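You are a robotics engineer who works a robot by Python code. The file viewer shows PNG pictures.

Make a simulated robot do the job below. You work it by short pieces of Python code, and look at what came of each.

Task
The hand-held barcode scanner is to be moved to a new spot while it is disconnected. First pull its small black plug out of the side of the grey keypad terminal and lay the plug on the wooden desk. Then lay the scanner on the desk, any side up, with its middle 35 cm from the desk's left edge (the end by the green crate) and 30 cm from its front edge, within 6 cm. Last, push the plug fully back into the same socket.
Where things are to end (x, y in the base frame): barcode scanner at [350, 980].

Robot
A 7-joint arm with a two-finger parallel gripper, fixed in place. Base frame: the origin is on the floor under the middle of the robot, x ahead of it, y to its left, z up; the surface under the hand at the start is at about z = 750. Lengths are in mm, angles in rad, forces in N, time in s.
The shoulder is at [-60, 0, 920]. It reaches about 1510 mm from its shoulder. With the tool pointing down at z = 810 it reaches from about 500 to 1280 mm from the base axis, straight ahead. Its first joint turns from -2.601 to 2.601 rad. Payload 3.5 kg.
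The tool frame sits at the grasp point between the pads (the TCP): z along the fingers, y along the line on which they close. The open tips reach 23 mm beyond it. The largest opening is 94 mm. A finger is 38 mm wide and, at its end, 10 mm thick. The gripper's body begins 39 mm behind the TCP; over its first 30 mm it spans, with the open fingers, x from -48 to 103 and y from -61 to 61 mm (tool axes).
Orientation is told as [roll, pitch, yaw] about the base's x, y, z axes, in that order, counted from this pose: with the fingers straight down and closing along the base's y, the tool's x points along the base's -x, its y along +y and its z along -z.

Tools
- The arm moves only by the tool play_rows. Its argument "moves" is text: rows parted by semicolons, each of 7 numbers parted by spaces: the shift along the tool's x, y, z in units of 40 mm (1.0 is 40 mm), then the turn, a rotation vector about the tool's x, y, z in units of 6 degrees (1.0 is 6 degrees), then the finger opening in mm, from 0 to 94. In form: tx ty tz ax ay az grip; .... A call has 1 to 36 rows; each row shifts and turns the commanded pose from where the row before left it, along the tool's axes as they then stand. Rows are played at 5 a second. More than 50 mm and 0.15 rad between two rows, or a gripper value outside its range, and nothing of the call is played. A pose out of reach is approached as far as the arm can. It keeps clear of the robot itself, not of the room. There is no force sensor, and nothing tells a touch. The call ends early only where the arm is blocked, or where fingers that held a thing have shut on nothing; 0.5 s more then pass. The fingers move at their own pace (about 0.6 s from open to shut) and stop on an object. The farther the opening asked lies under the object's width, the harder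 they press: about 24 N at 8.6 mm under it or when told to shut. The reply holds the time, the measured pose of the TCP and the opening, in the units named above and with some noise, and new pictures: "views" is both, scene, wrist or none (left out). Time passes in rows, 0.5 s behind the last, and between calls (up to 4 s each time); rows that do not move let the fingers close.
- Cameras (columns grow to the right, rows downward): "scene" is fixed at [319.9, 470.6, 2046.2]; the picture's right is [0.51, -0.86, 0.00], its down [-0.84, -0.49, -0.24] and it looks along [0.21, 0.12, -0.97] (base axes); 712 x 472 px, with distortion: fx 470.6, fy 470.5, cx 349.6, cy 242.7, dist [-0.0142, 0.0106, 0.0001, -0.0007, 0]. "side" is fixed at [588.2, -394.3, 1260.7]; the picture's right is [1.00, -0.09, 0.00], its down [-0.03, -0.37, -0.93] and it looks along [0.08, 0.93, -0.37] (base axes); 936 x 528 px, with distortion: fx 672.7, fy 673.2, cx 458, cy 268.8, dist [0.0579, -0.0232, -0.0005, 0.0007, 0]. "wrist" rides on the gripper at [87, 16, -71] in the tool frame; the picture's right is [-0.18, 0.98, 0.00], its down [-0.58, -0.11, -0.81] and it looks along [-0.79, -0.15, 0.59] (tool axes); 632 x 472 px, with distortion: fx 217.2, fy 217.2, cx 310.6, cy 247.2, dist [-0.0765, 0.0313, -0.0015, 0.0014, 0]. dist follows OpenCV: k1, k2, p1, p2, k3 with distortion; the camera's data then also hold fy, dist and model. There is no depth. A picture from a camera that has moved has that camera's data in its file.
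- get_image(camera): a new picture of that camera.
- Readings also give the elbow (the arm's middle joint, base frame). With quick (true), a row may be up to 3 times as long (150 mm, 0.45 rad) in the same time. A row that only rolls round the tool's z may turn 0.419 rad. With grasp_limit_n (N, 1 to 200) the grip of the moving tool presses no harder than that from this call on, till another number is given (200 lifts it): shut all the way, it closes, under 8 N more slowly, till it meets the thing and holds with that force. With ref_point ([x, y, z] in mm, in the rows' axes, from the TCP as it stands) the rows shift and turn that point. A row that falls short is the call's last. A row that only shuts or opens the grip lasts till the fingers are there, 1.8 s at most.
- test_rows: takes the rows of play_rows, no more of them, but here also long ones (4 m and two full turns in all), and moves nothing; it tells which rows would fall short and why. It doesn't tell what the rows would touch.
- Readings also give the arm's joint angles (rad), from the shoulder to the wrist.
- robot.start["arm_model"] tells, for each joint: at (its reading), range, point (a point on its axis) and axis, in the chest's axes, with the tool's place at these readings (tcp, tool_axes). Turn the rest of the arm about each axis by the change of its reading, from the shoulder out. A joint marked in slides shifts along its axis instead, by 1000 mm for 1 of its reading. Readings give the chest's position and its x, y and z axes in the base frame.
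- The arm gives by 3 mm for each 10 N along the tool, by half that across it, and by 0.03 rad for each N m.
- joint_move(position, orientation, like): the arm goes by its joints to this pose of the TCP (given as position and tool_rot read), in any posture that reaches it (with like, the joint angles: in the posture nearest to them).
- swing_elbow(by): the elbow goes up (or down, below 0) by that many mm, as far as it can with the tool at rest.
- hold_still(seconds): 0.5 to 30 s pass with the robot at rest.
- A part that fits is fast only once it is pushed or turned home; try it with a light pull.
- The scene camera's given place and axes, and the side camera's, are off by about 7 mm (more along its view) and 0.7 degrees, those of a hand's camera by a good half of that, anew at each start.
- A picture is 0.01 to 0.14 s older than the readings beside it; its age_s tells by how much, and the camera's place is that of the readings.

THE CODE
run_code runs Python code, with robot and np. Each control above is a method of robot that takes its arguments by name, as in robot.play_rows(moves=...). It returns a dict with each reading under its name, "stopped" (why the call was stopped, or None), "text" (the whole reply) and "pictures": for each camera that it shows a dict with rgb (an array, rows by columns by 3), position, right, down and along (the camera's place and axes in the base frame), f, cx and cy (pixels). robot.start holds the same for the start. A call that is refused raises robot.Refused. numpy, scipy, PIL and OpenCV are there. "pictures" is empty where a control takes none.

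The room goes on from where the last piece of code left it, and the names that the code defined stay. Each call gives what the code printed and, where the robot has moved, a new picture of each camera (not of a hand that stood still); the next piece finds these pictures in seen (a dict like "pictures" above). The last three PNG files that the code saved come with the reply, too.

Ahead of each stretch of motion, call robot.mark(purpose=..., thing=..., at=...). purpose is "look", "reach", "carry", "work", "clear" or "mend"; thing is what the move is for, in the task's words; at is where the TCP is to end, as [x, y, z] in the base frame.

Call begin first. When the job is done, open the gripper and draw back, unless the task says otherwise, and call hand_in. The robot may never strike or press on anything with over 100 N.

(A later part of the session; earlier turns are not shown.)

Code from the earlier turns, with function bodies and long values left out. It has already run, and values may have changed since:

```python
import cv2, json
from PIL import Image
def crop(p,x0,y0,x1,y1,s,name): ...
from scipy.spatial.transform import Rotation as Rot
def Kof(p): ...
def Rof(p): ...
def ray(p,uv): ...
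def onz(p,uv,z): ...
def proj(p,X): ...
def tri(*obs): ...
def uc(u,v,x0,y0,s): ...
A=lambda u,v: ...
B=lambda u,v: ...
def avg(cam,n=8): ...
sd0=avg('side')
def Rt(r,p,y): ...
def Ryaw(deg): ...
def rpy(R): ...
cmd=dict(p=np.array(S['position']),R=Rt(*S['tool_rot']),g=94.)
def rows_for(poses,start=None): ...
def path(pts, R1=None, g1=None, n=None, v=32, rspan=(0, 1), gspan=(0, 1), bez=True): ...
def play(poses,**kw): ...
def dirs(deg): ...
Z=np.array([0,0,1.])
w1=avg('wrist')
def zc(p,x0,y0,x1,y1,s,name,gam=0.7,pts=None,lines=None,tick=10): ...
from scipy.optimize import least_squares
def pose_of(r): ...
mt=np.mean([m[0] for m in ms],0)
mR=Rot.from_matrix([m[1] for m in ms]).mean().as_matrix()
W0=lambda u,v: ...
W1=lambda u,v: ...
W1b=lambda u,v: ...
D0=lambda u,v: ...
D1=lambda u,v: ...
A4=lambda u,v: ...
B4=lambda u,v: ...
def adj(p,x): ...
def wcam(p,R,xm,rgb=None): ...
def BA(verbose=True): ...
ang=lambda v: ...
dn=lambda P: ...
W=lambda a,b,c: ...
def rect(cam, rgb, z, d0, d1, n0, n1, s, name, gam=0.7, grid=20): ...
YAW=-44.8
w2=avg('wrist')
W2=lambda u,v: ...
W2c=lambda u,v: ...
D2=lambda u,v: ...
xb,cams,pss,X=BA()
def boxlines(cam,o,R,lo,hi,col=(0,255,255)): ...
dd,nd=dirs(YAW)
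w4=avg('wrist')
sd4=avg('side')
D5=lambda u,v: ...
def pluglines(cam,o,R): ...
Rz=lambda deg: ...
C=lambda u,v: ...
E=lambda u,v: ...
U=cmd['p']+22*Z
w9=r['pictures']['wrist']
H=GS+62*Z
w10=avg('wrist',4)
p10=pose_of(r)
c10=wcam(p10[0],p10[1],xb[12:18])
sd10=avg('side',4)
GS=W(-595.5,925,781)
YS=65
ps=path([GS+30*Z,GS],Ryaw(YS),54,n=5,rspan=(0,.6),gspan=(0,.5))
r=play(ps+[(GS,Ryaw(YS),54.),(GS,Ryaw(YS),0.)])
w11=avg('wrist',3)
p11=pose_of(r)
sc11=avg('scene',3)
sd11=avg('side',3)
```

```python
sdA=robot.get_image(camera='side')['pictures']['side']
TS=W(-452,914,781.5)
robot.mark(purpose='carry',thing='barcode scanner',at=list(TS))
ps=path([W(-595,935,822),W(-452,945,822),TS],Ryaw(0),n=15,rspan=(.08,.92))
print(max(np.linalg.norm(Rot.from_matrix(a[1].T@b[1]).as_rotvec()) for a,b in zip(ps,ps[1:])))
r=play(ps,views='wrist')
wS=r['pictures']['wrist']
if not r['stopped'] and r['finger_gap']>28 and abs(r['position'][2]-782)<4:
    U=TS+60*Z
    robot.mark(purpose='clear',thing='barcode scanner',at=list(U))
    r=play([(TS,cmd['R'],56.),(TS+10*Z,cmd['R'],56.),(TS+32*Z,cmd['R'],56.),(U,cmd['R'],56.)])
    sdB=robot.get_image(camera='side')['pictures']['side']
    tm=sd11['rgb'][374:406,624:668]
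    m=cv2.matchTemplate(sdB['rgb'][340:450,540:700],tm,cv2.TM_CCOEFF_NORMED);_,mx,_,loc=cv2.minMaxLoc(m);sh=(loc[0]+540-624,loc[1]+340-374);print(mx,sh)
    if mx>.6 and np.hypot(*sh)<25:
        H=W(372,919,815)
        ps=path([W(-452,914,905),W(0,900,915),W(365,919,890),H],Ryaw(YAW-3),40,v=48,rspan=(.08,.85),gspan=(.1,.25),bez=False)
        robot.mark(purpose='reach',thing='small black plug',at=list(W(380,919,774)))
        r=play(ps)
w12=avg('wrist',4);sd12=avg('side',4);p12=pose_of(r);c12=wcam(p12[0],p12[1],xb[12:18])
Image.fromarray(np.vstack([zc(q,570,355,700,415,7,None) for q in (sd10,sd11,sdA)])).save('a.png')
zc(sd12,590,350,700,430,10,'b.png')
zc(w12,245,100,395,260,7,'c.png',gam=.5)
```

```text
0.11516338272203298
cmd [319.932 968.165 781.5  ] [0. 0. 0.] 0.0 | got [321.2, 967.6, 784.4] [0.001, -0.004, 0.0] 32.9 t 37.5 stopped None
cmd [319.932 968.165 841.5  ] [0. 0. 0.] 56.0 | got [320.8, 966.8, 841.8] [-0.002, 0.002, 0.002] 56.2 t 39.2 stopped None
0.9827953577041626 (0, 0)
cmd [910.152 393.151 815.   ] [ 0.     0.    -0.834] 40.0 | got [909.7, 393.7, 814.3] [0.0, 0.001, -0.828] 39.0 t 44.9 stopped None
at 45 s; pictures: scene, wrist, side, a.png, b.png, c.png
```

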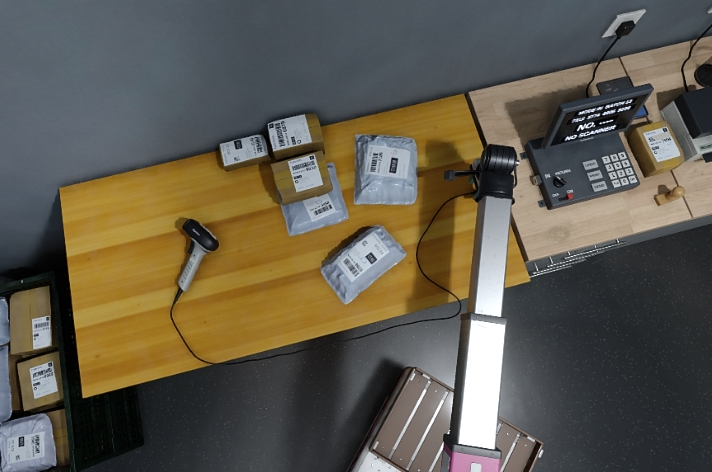

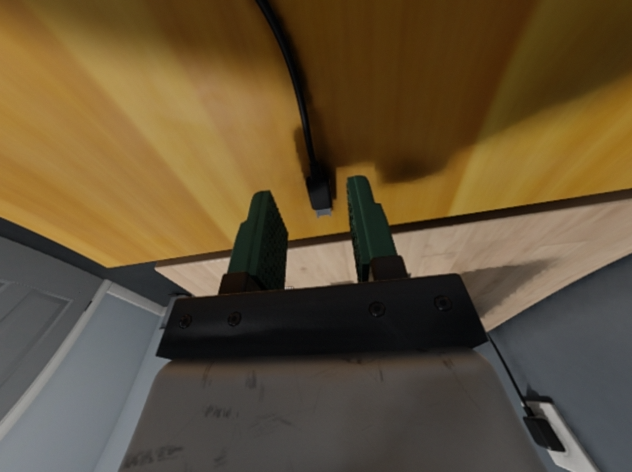

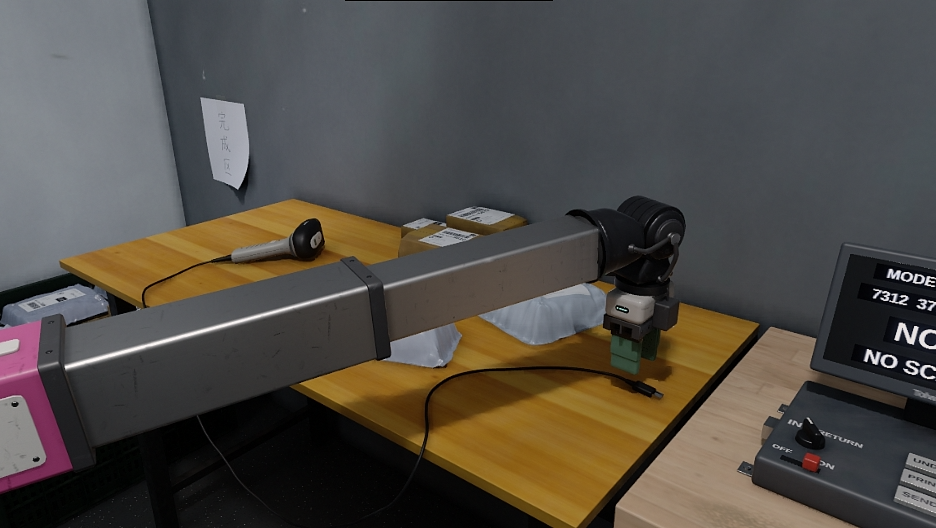

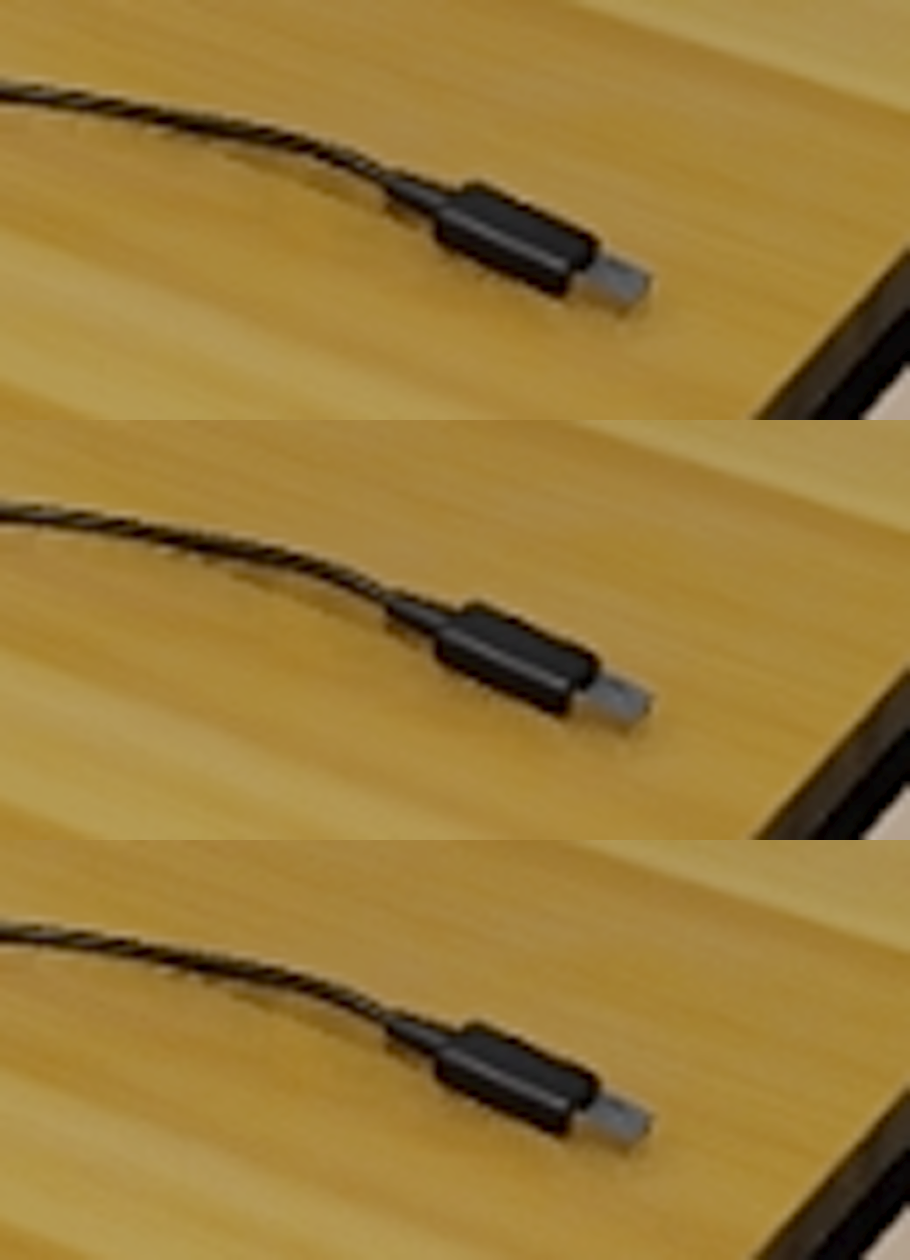

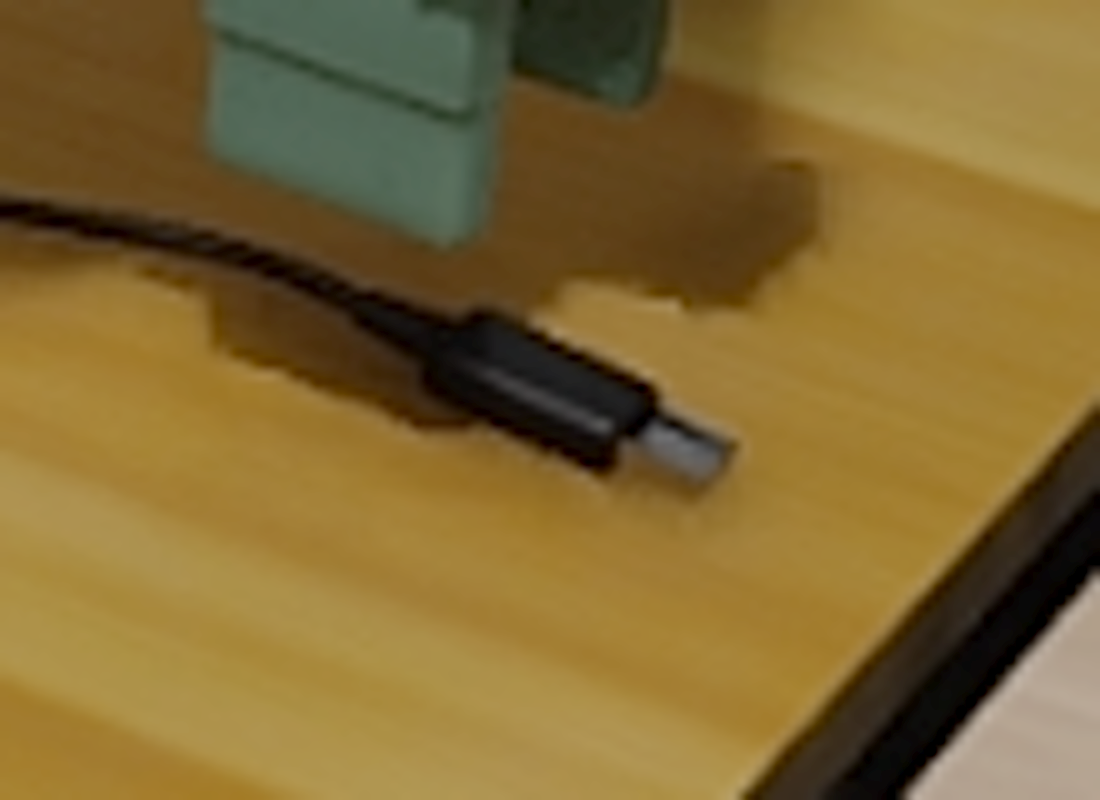

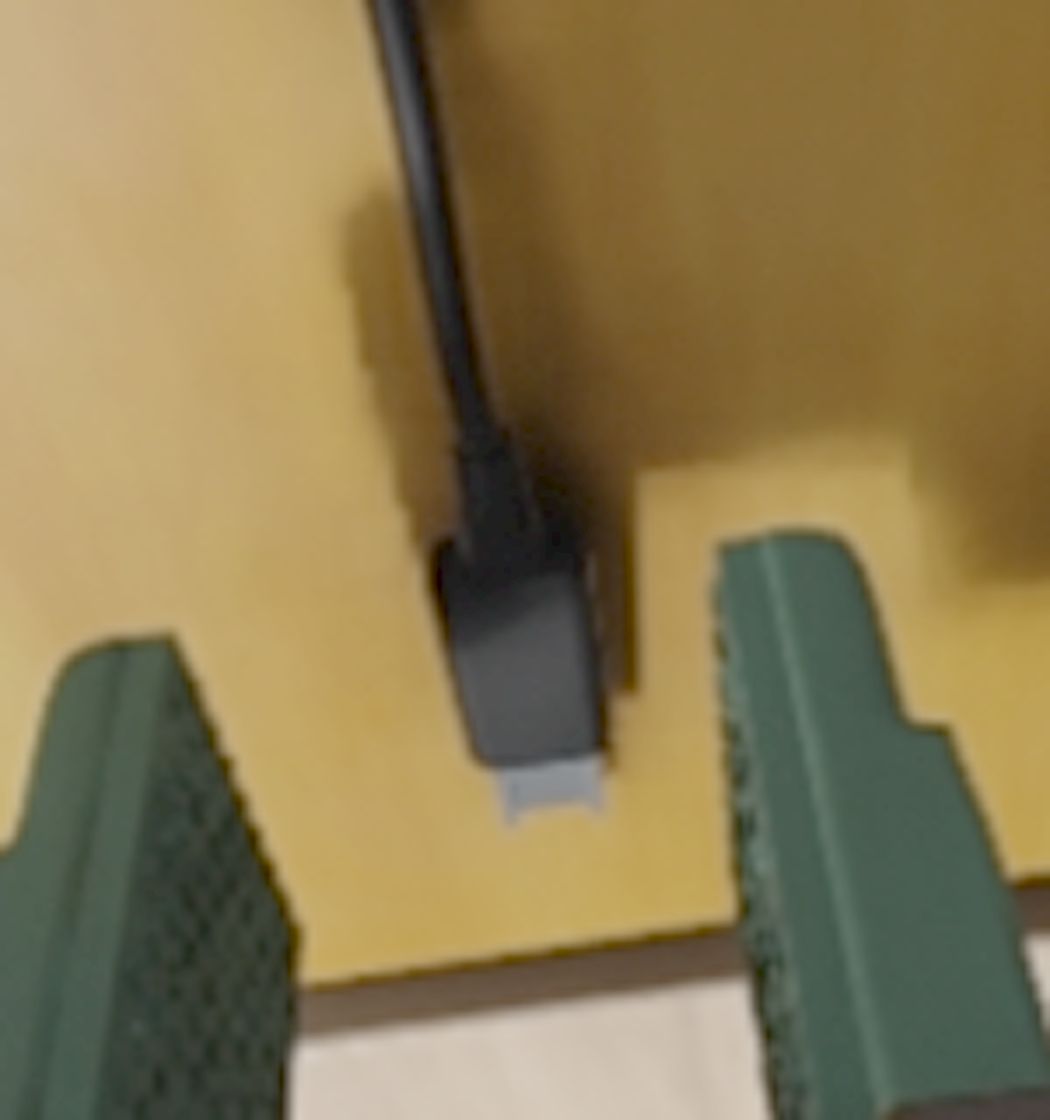

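```python
w12=avg('wrist',4);sd12=avg('side',4);sc12=avg('scene',4)
def wc(w):  # calibrated wrist camera and TCP pose from a picture's own data
    Rc=Rof(w); R=Rc@mR.T; p=w['position']-R@mt
    return wcam(p,R,xb[12:18]),p,R
c12,pp,RR=wc(w12);print(dn(pp),rpy(RR),dn(p12[0]))
Wa=lambda u,v:uc(u,v,245,100,7); Da=lambda u,v:uc(u,v,590,350,10)
for n,a,b in [('rl',(437,588),(432,345)),('rr',(582,568),(478,308)),('fl',(478,768),(617,432)),('fr',(607,750),(657,393)),('relief end',(483,445),(357,305)),('tipl',(508,824),(708,478)),('tipr',(604,812),(737,445))]:
    P,e=tri((c12,Wa(*a)),(cams['sd'],Da(*b))); print(n,dn(P),e)
F=W(400,922,754.5)
zc(w12,295,150,350,230,14,'a.png',gam=.5,lines=pluglines(c12,F,Rz(-48)))
zc(sd12,615,370,675,410,18,'b.png',lines=pluglines(cams['sd'],F,Rz(-48)))
rect(cams['sc'],sc12['rgb'],785,-600,-300,780,1100,3,'c.png',grid=20);print(dn(np.array([350,980,0.])))
```

```text
[371.482 920.569 814.385] [-0.003  0.001 -0.826] [371.292 919.073 814.3  ]
rl [376.28  915.13  760.345] [0.4, 0.4]
rr [376.92 929.08 760.1 ] [0.8, 0.8]
fl [403.662 913.35  757.917] [0.2, 0.2]
fr [403.749 927.526 757.584] [0.6, 0.6]
relief end [362.517 922.328 758.326] [1.1, 1.1]
tipl [416.232 914.281 755.176] [0.3, 0.3]
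tipr [416.078 925.473 755.14 ] [0.4, 0.4]
[-438.901  943.539    0.   ]
at 45 s; pictures: a.png, b.png, c.png
```

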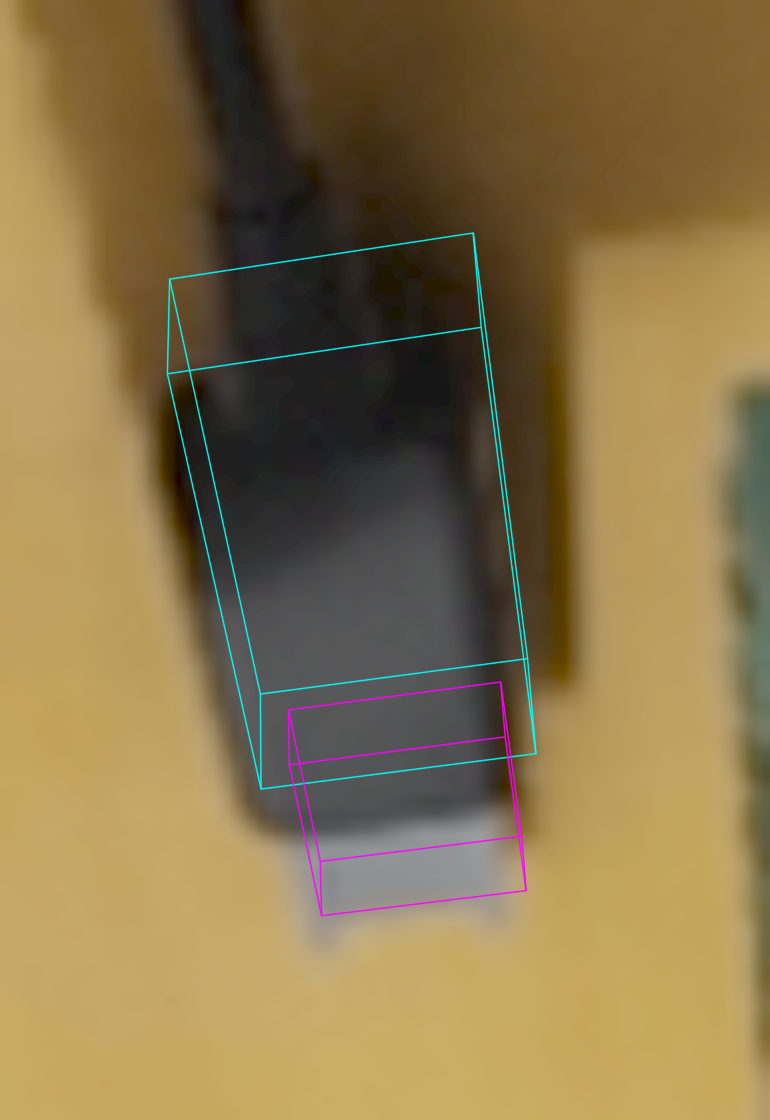

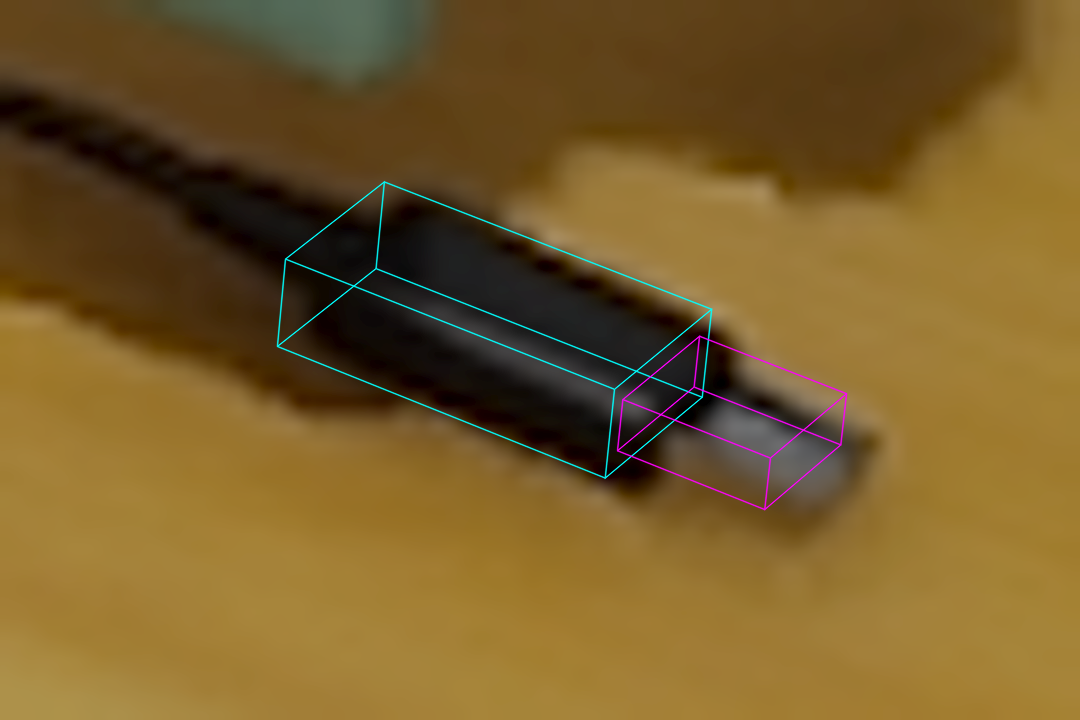

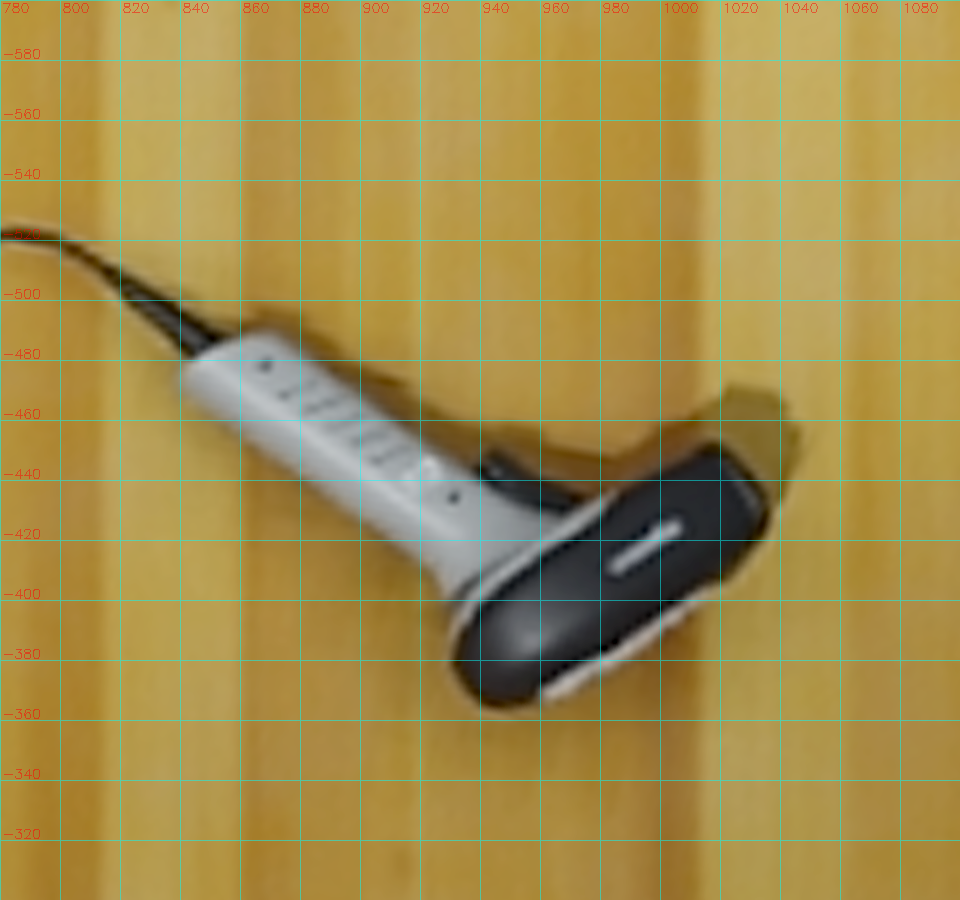

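```python
from scipy.spatial import ConvexHull
from scipy.ndimage import map_coordinates
import itertools
sph=np.array([v for v in itertools.product([0,.41,1],repeat=3) if max(v)==1],float);sph/=np.linalg.norm(sph,axis=1)[:,None]
sg=np.array(list(itertools.product([-1,1],repeat=3)),float)
th=np.linspace(0,2*np.pi,20,endpoint=False)
def parts(sh):
    L,Wd,Hh,rr,Lr,r0,r1=sh
    h=np.array([L,Wd,Hh])/2-rr
    body=(sg[:,None]*(h+rr*sph[None])).reshape(-1,3)+[-L/2,0,0]
    cone=np.vstack([np.c_[np.full(20,-L),r0*np.cos(th),r0*np.sin(th)],np.c_[np.full(20,-L-Lr),r1*np.cos(th),r1*np.sin(th)]])
    return [body,cone]
def Tpl(x): # d,n,z,yaw,pitch(nose down +),roll in degrees
    return W(*x[:3]),Rot.from_euler('ZYX',x[3:6],degrees=True).as_matrix()
def fingermask(cam,pose):
    p,R,g=pose;out=[]
    for s in(-1,1):
        Cc=np.array(list(itertools.product([-19,19],[s*g/2,s*(g/2+11)],[-40,23.])));uv=proj(cam,p+Cc@R.T);out.append(uv[ConvexHull(uv).vertices].astype(np.float32))
    return out
def edges(view,x,sh,rng=2.0,thr=12):
    cam,rgb,pose=view;o,R=Tpl(x);P=parts(sh);UV=[proj(cam,o+q@R.T) for q in P];Hs=[ConvexHull(u).vertices for u in UV]
    occ=fingermask(cam,pose) if pose else []
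    I=rgb.astype(float)@[.5,.4,.1];out=[];ts=np.arange(-rng-.5,rng+.51,.1)
    for k in(0,1):
        h=Hs[k];oth=UV[1-k][Hs[1-k]].astype(np.float32);seg=np.linalg.norm(UV[k][np.roll(h,-1)]-UV[k][h],axis=1);cs_=np.r_[0,np.cumsum(seg)]
        for s in np.arange(0,cs_[-1],1.):
            m=np.searchsorted(cs_,s,'right')-1;i,j=h[m],h[(m+1)%len(h)];t=(s-cs_[m])/seg[m]
            u=UV[k][i]*(1-t)+UV[k][j]*t;e=(UV[k][j]-UV[k][i])/seg[m];nr=np.array([e[1],-e[0]])
            if k==1 and (P[1][i]*(1-t)+P[1][j]*t)[0]<-sh[0]-sh[4]+1.5: continue
            if cv2.pointPolygonTest(oth,tuple(map(float,u)),True)>-1.5: continue
            if any(cv2.pointPolygonTest(q,tuple(map(float,u)),True)>-1.5 for q in occ): continue
            pr=map_coordinates(I[int(u[1])-8:int(u[1])+9,int(u[0])-8:int(u[0])+9],[u[1]%1+8+ts*nr[1],u[0]%1+8+ts*nr[0]],order=3)
            g=pr[10:]-pr[:-10];a=g.argmax()
            if g[a]<thr or a==0 or a==len(g)-1: continue
            out.append((k,i,j,t,u+nr*ts[a+5],nr,min(1,g[a]/40)))
    return out
def eres(view,ed,x,sh):
    o,R=Tpl(x);P=parts(sh);Q=np.array([P[k][i]*(1-t)+P[k][j]*t for k,i,j,t,*_ in ed])
    return ((proj(view[0],o+Q@R.T)-[e[4] for e in ed])*[e[5] for e in ed]).sum(1)*[e[6] for e in ed]
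def fitall(sets,xs,sh,free_shape=False,it=5,prior=None):
    xs=[np.array(x,float) for x in xs];sh=np.array(sh,float);sh0=sh.copy()
    for _ in range(it):
        eds=[[edges(v,x,sh,2. if _<2 else 1.3) for v in vs] for vs,x in zip(sets,xs)]
        def f(z):
            s=z[-7:] if free_shape else sh;o=[]
            for i,vs in enumerate(sets):
                x=z[6*i:6*i+6];o+=[eres(v,e,x,s)/.25 for v,e in zip(vs,eds[i]) if e]+[[x[5]/2]]
                if prior: o.append(prior(x))
            o.append((s-sh0)/[1,.5,.5,.5,.2,.3,.3]);return np.concatenate(o)
        s=least_squares(f,np.concatenate(xs+([sh] if free_shape else [])),loss='soft_l1',diff_step=None)
        xs=[s.x[6*i:6*i+6] for i in range(len(sets))]
        if free_shape: sh=s.x[-7:]
    return xs,sh,eds
def show(view,x,sh,ed,half=(30,42),s=12):
    cam,rgb,_=view;o,R=Tpl(x);c=proj(cam,o-14*R[:,0])[0].astype(int);ls=[]
    for q in parts(sh):
        u=proj(cam,o+q@R.T);h=ConvexHull(u).vertices;ls+=[(u[a],u[b]) for a,b in zip(h,np.roll(h,-1))]
    ls+=boxlines(cam,o,R,(0,-6,-2.25),(12,6,2.25),(255,0,255))
    return zc(rgb,c[0]-half[0],c[1]-half[1],c[0]+half[0],c[1]+half[1],s,None,gam=.55,lines=ls,pts=[e[4] for e in ed])
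sock=[(cams[1],w1['rgb'],pss[1]),(cams[2],w2['rgb'],pss[2]),(cams['sd'],sd0['rgb'],None)]
desk=[(c12,w12['rgb'],(pp,RR,40)),(cams['sd'],sd12['rgb'],None),(cams['sd'],sdB['rgb'],None)]
xs,shp,eds=fitall([sock,desk],[[548.5,906.4,772.7,-44.8,0,0],[403.5,920.4,754,-48,5,0]],[27.5,15.5,7.8,1.5,15,3.4,2.5],True)
print(xs,shp)
for vs,x,ed,nm in zip([sock,desk],xs,eds,'ab'):
    Image.fromarray(np.hstack([show(v,x,shp,e,(28,38),10) for v,e in zip(vs,ed)])).save(nm+'.png');print([(len(e),eres(v,e,x,shp).std().round(2)) for v,e in zip(vs,ed)])
```

```text
[array([548.669, 905.977, 772.902, -45.358,   0.123,  -2.988]), array([404.457, 920.253, 754.36 , -47.766,   4.068,  -0.712])] [29.24  16.153 10.414  3.309 14.995  4.128  2.4  ]
[(61, np.float64(0.21)), (74, np.float64(0.1)), (73, np.float64(0.2))]
[(67, np.float64(0.2)), (63, np.float64(0.26)), (65, np.float64(0.27))]
at 45 s; pictures: a.png, b.png
```

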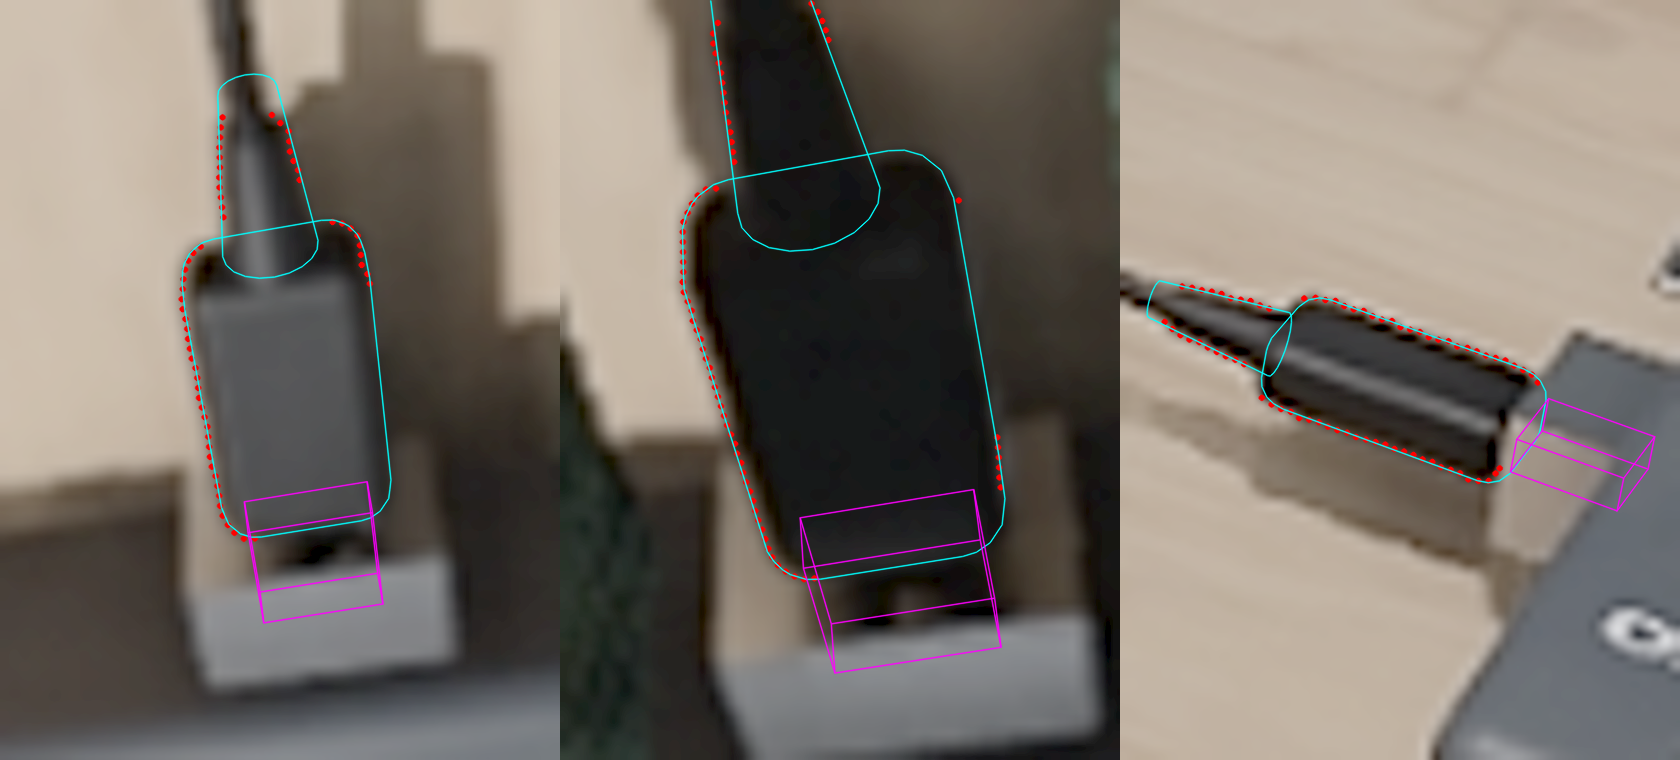

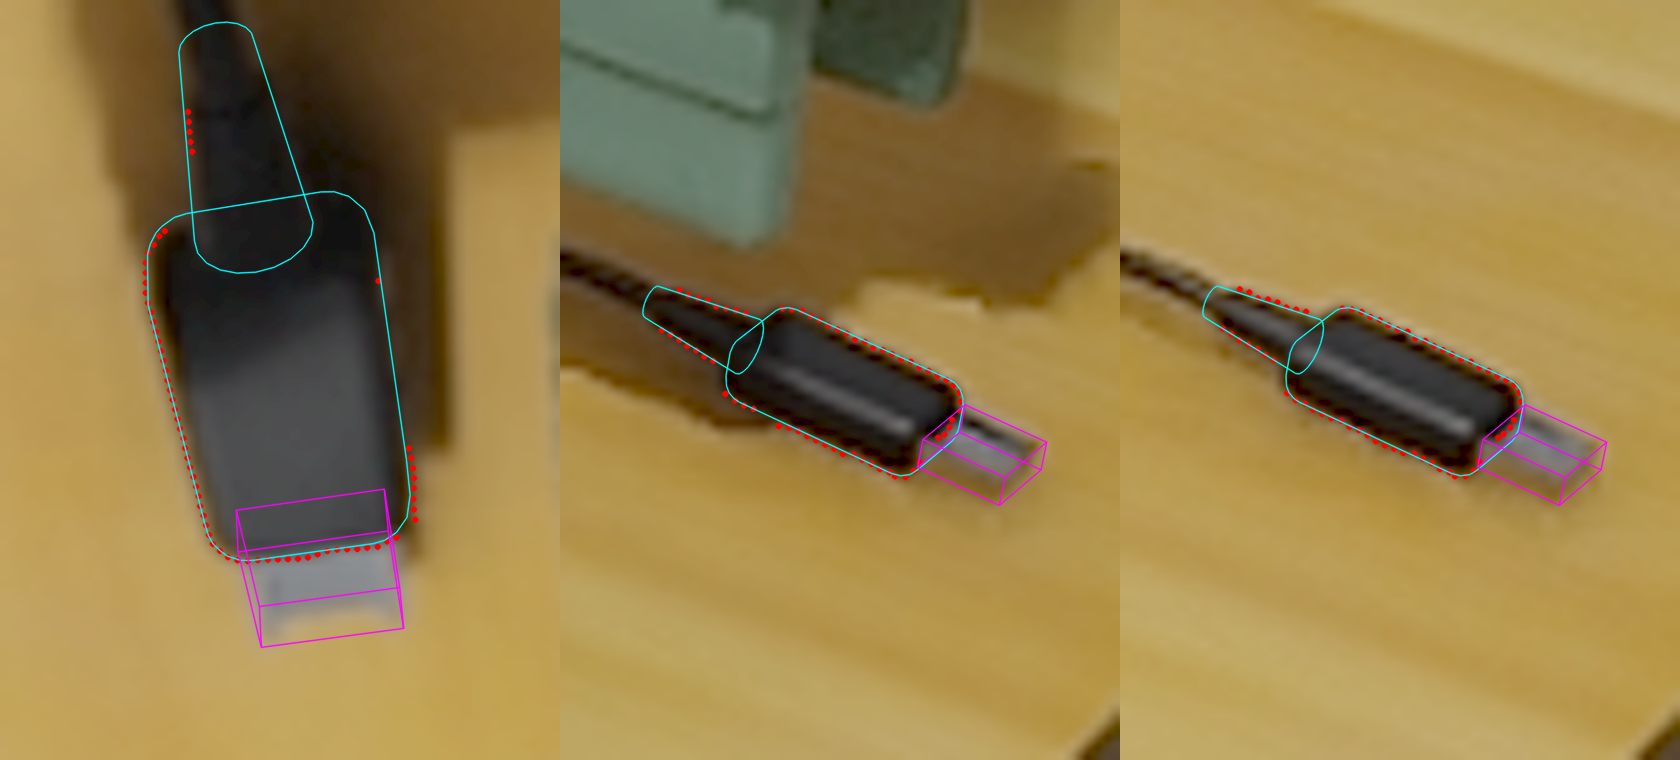

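```python
xsock,xdesk=xs
dp,npl=dirs(-47.8)
T=W(404.4,919.6,0)-22.8*dp;T[2]=772.6
robot.mark(purpose='reach',thing='small black plug',at=list(T))
ps=path([T+22*Z,T],Ryaw(-47.9),n=6,rspan=(0,.7))
r=play([(a,b,28.) for a,b,c in ps],views='wrist');w13a=r['pictures']['wrist'];sd13a=avg('side',2)
r=play([(cmd['p'],cmd['R'],0.)])
w13=avg('wrist');sd13=avg('side');p13=pose_of(r);print(dn(p13[0]),dn(cmd['p']),r['joint angles'],dn(wc(w13)[1]))
a=zc(w13,275,165,350,270,10,None,gam=.5);b=zc(w4,275,165,350,270,10,None,gam=.5)
Image.fromarray(np.hstack([a,b])).save('a.png')
zc(sd13,580,320,710,430,8,'b.png')
zc(w13a,260,150,370,270,9,'c.png',gam=.5);
```

```text
cmd [918.328 387.719 772.6  ] [ 0.     0.    -0.836] 28.0 | got [917.6, 389.8, 772.4] [-0.002, 0.001, -0.836] 27.9 t 46.3 stopped None
cmd [918.328 387.719 772.6  ] [ 0.     0.    -0.836] 0.0 | got [918.0, 389.6, 772.5] [-0.002, 0.0, -0.834] 15.9 t 46.9 stopped None
[380.081 921.982 772.5  ] [381.636 920.873 772.6  ] [-0.379, 1.595, 0.255, 0.258, 0.0, -1.597, 1.213] [379.944 921.766 774.207]
at 47 s; pictures: scene, wrist, side, a.png, b.png, c.png
```

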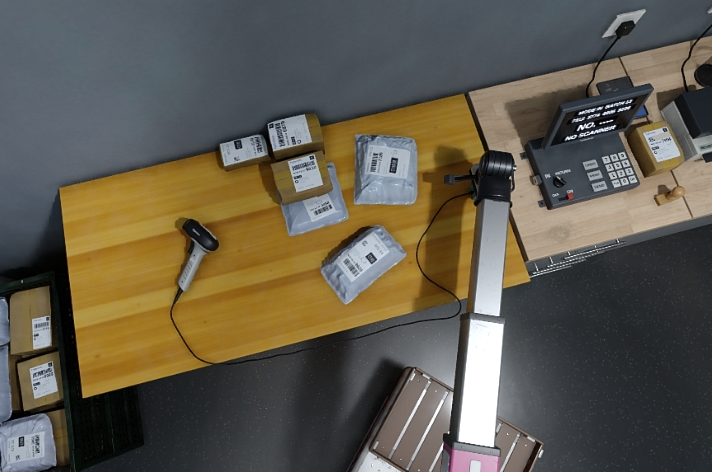

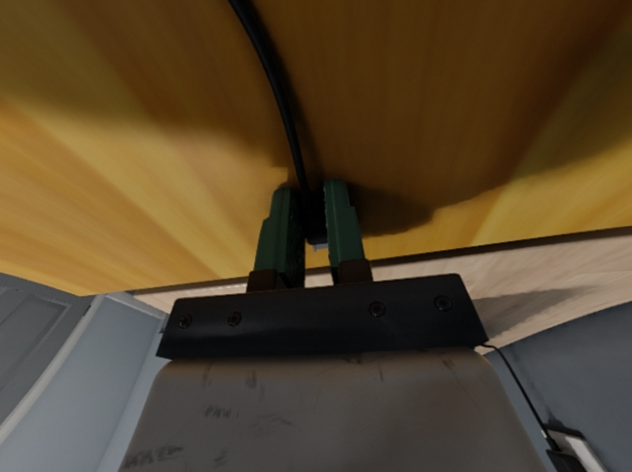

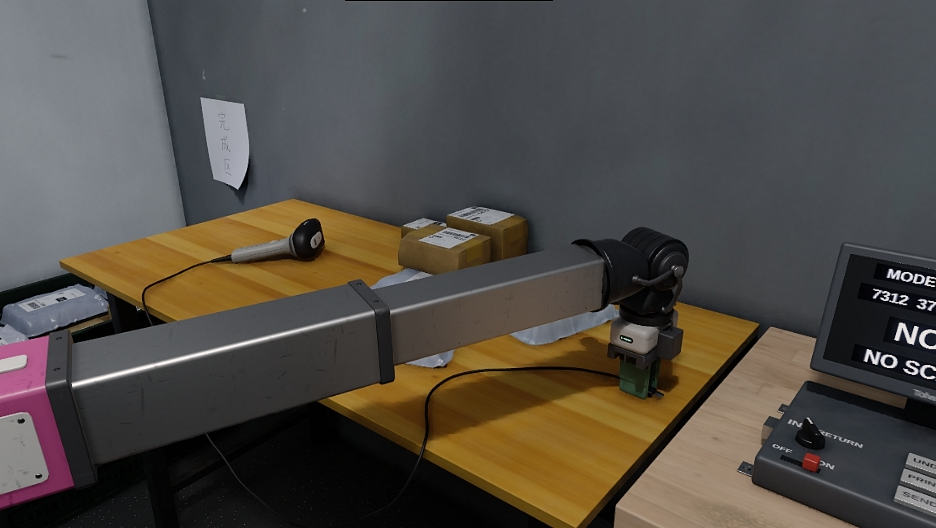

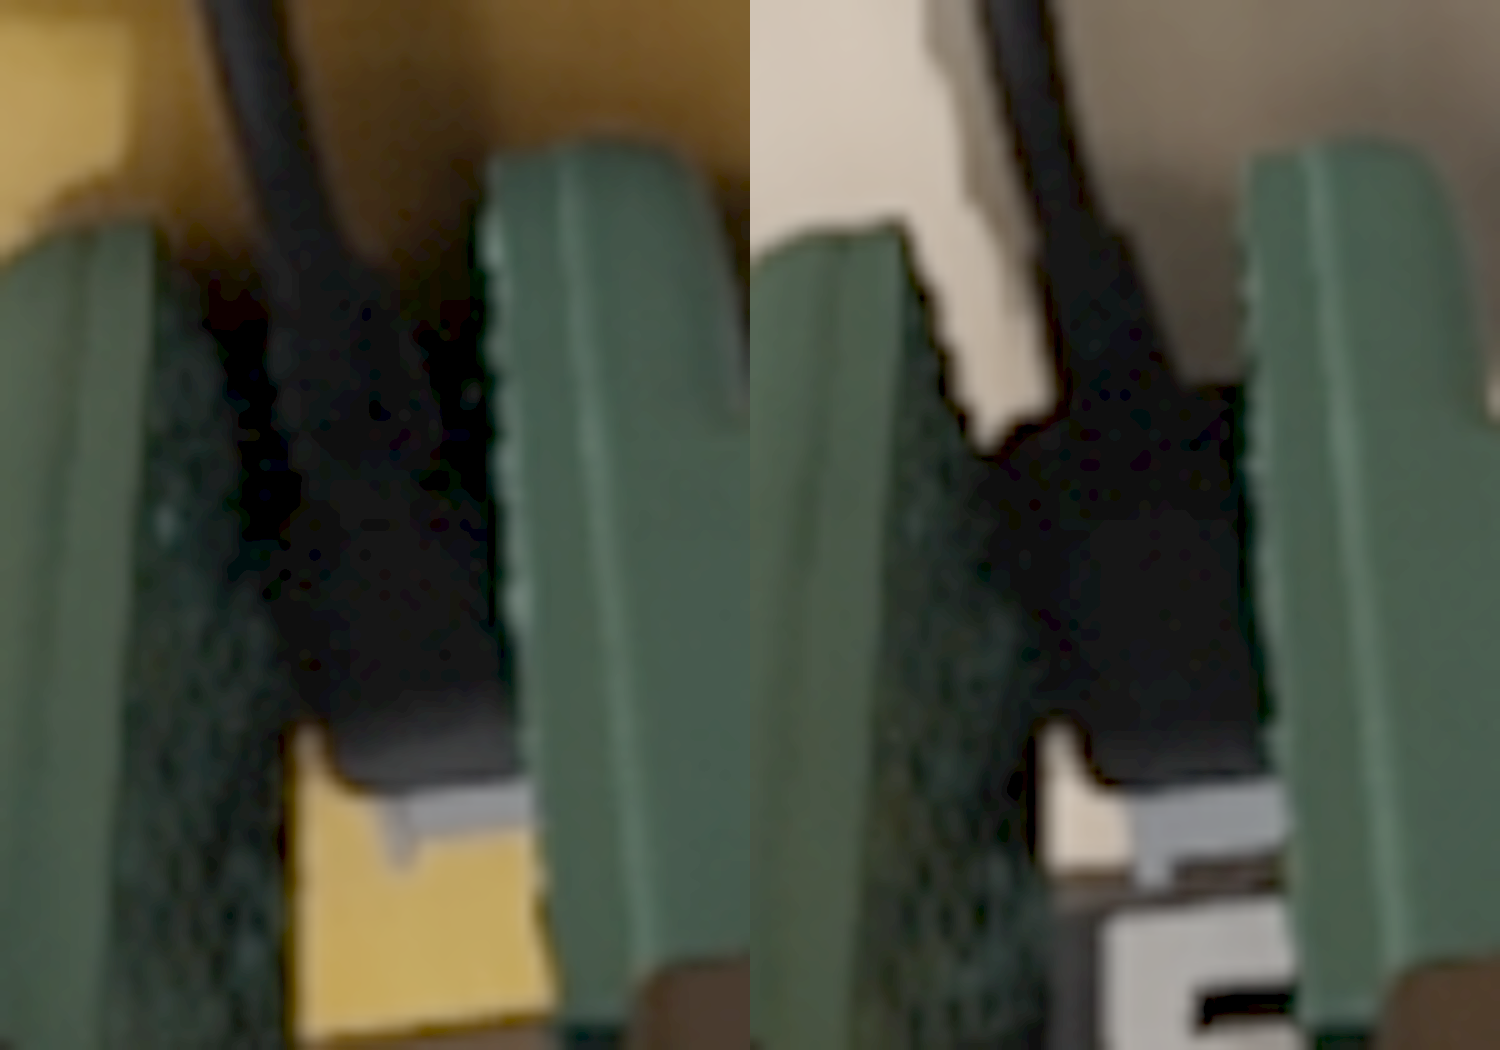

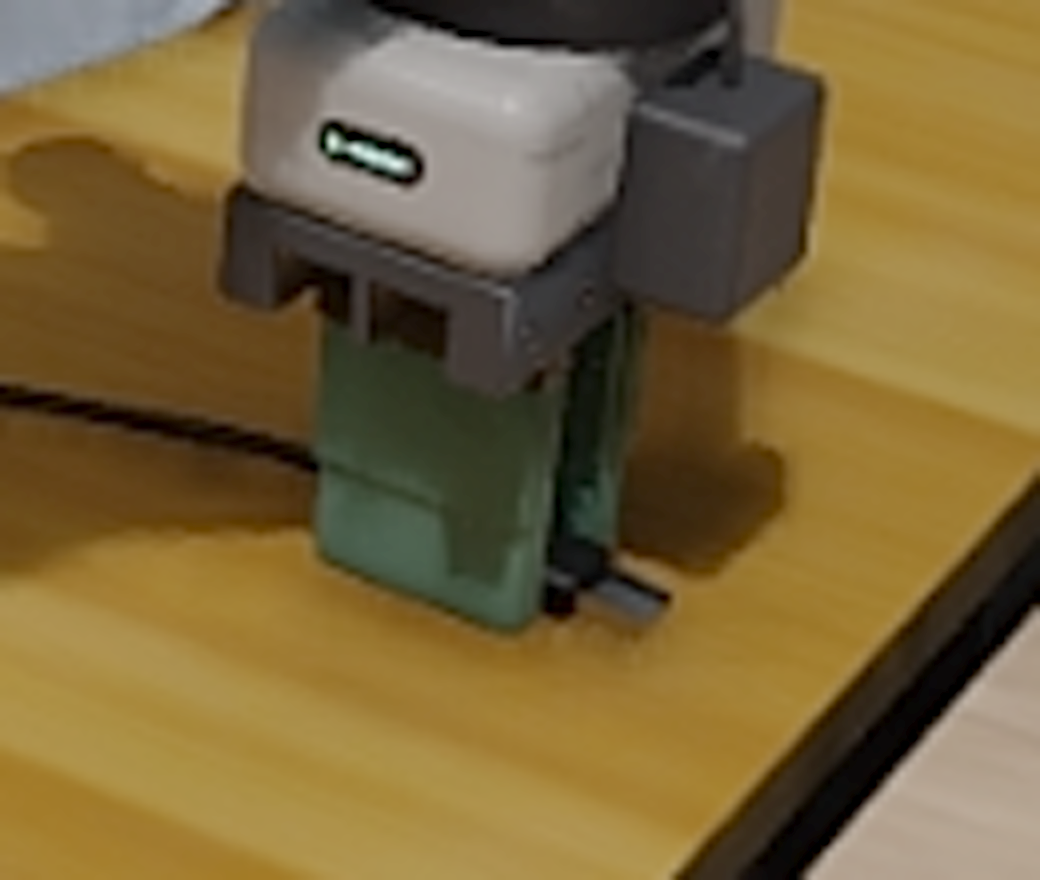

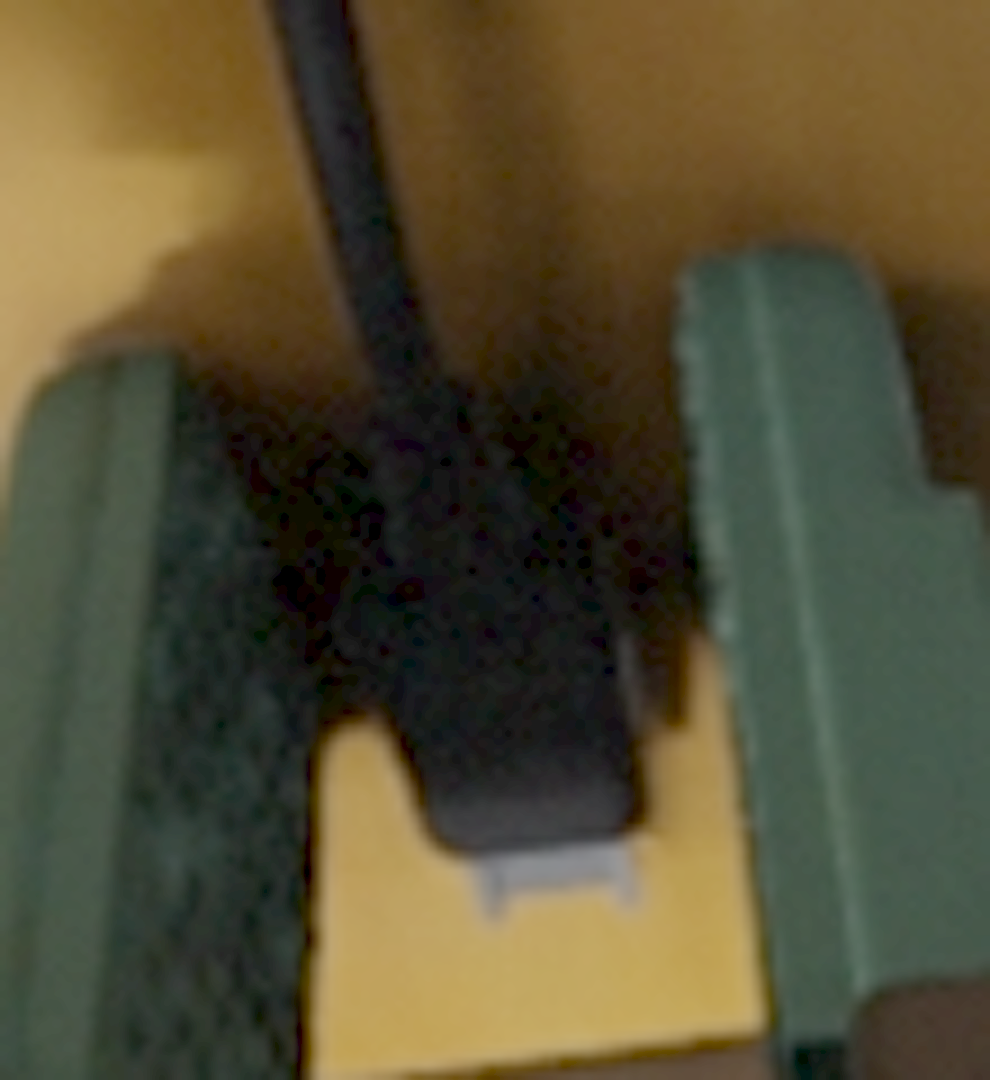

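```python
Ft=np.array([-24.8,0,19.])
Rins=Rt(0,np.radians(-4),np.radians(-44.9))
T=W(518.6,905.6,772.3)-Rins@Ft
robot.mark(purpose='carry',thing='small black plug',at=list(T))
r=play(path([cmd['p']+20*Z,T-55*dd,T],Rins,n=13,rspan=(.15,.8)))
if r['stopped']: cmd.update(p=pose_of(r)[0],R=pose_of(r)[1])
w14=avg('wrist');sd14=avg('side');p14=pose_of(r);print(dn(p14[0]),dn(cmd['p']),r['joint angles'],dn(wc(w14)[1]))
Image.fromarray(np.hstack([zc(q,275,165,350,290,9,None,gam=.5) for q in (w14,w4)])).save('a.png')
Image.fromarray(np.vstack([zc(q,690,395,790,440,13,None) for q in (sd14,sd4)])).save('b.png')
```

```text
cmd [986.664 299.073 789.524] [-0.    -0.07  -0.784] 0.0 | got [985.6, 300.2, 789.9] [-0.001, -0.072, -0.784] 15.9 t 49.7 stopped None
[490.987 905.792 789.9  ] [492.535 905.736 789.524] [-0.29, 1.609, 0.271, 0.272, -0.061, -1.576, 1.072] [490.293 906.778 790.552]
at 50 s; pictures: scene, wrist, side, a.png, b.png
```

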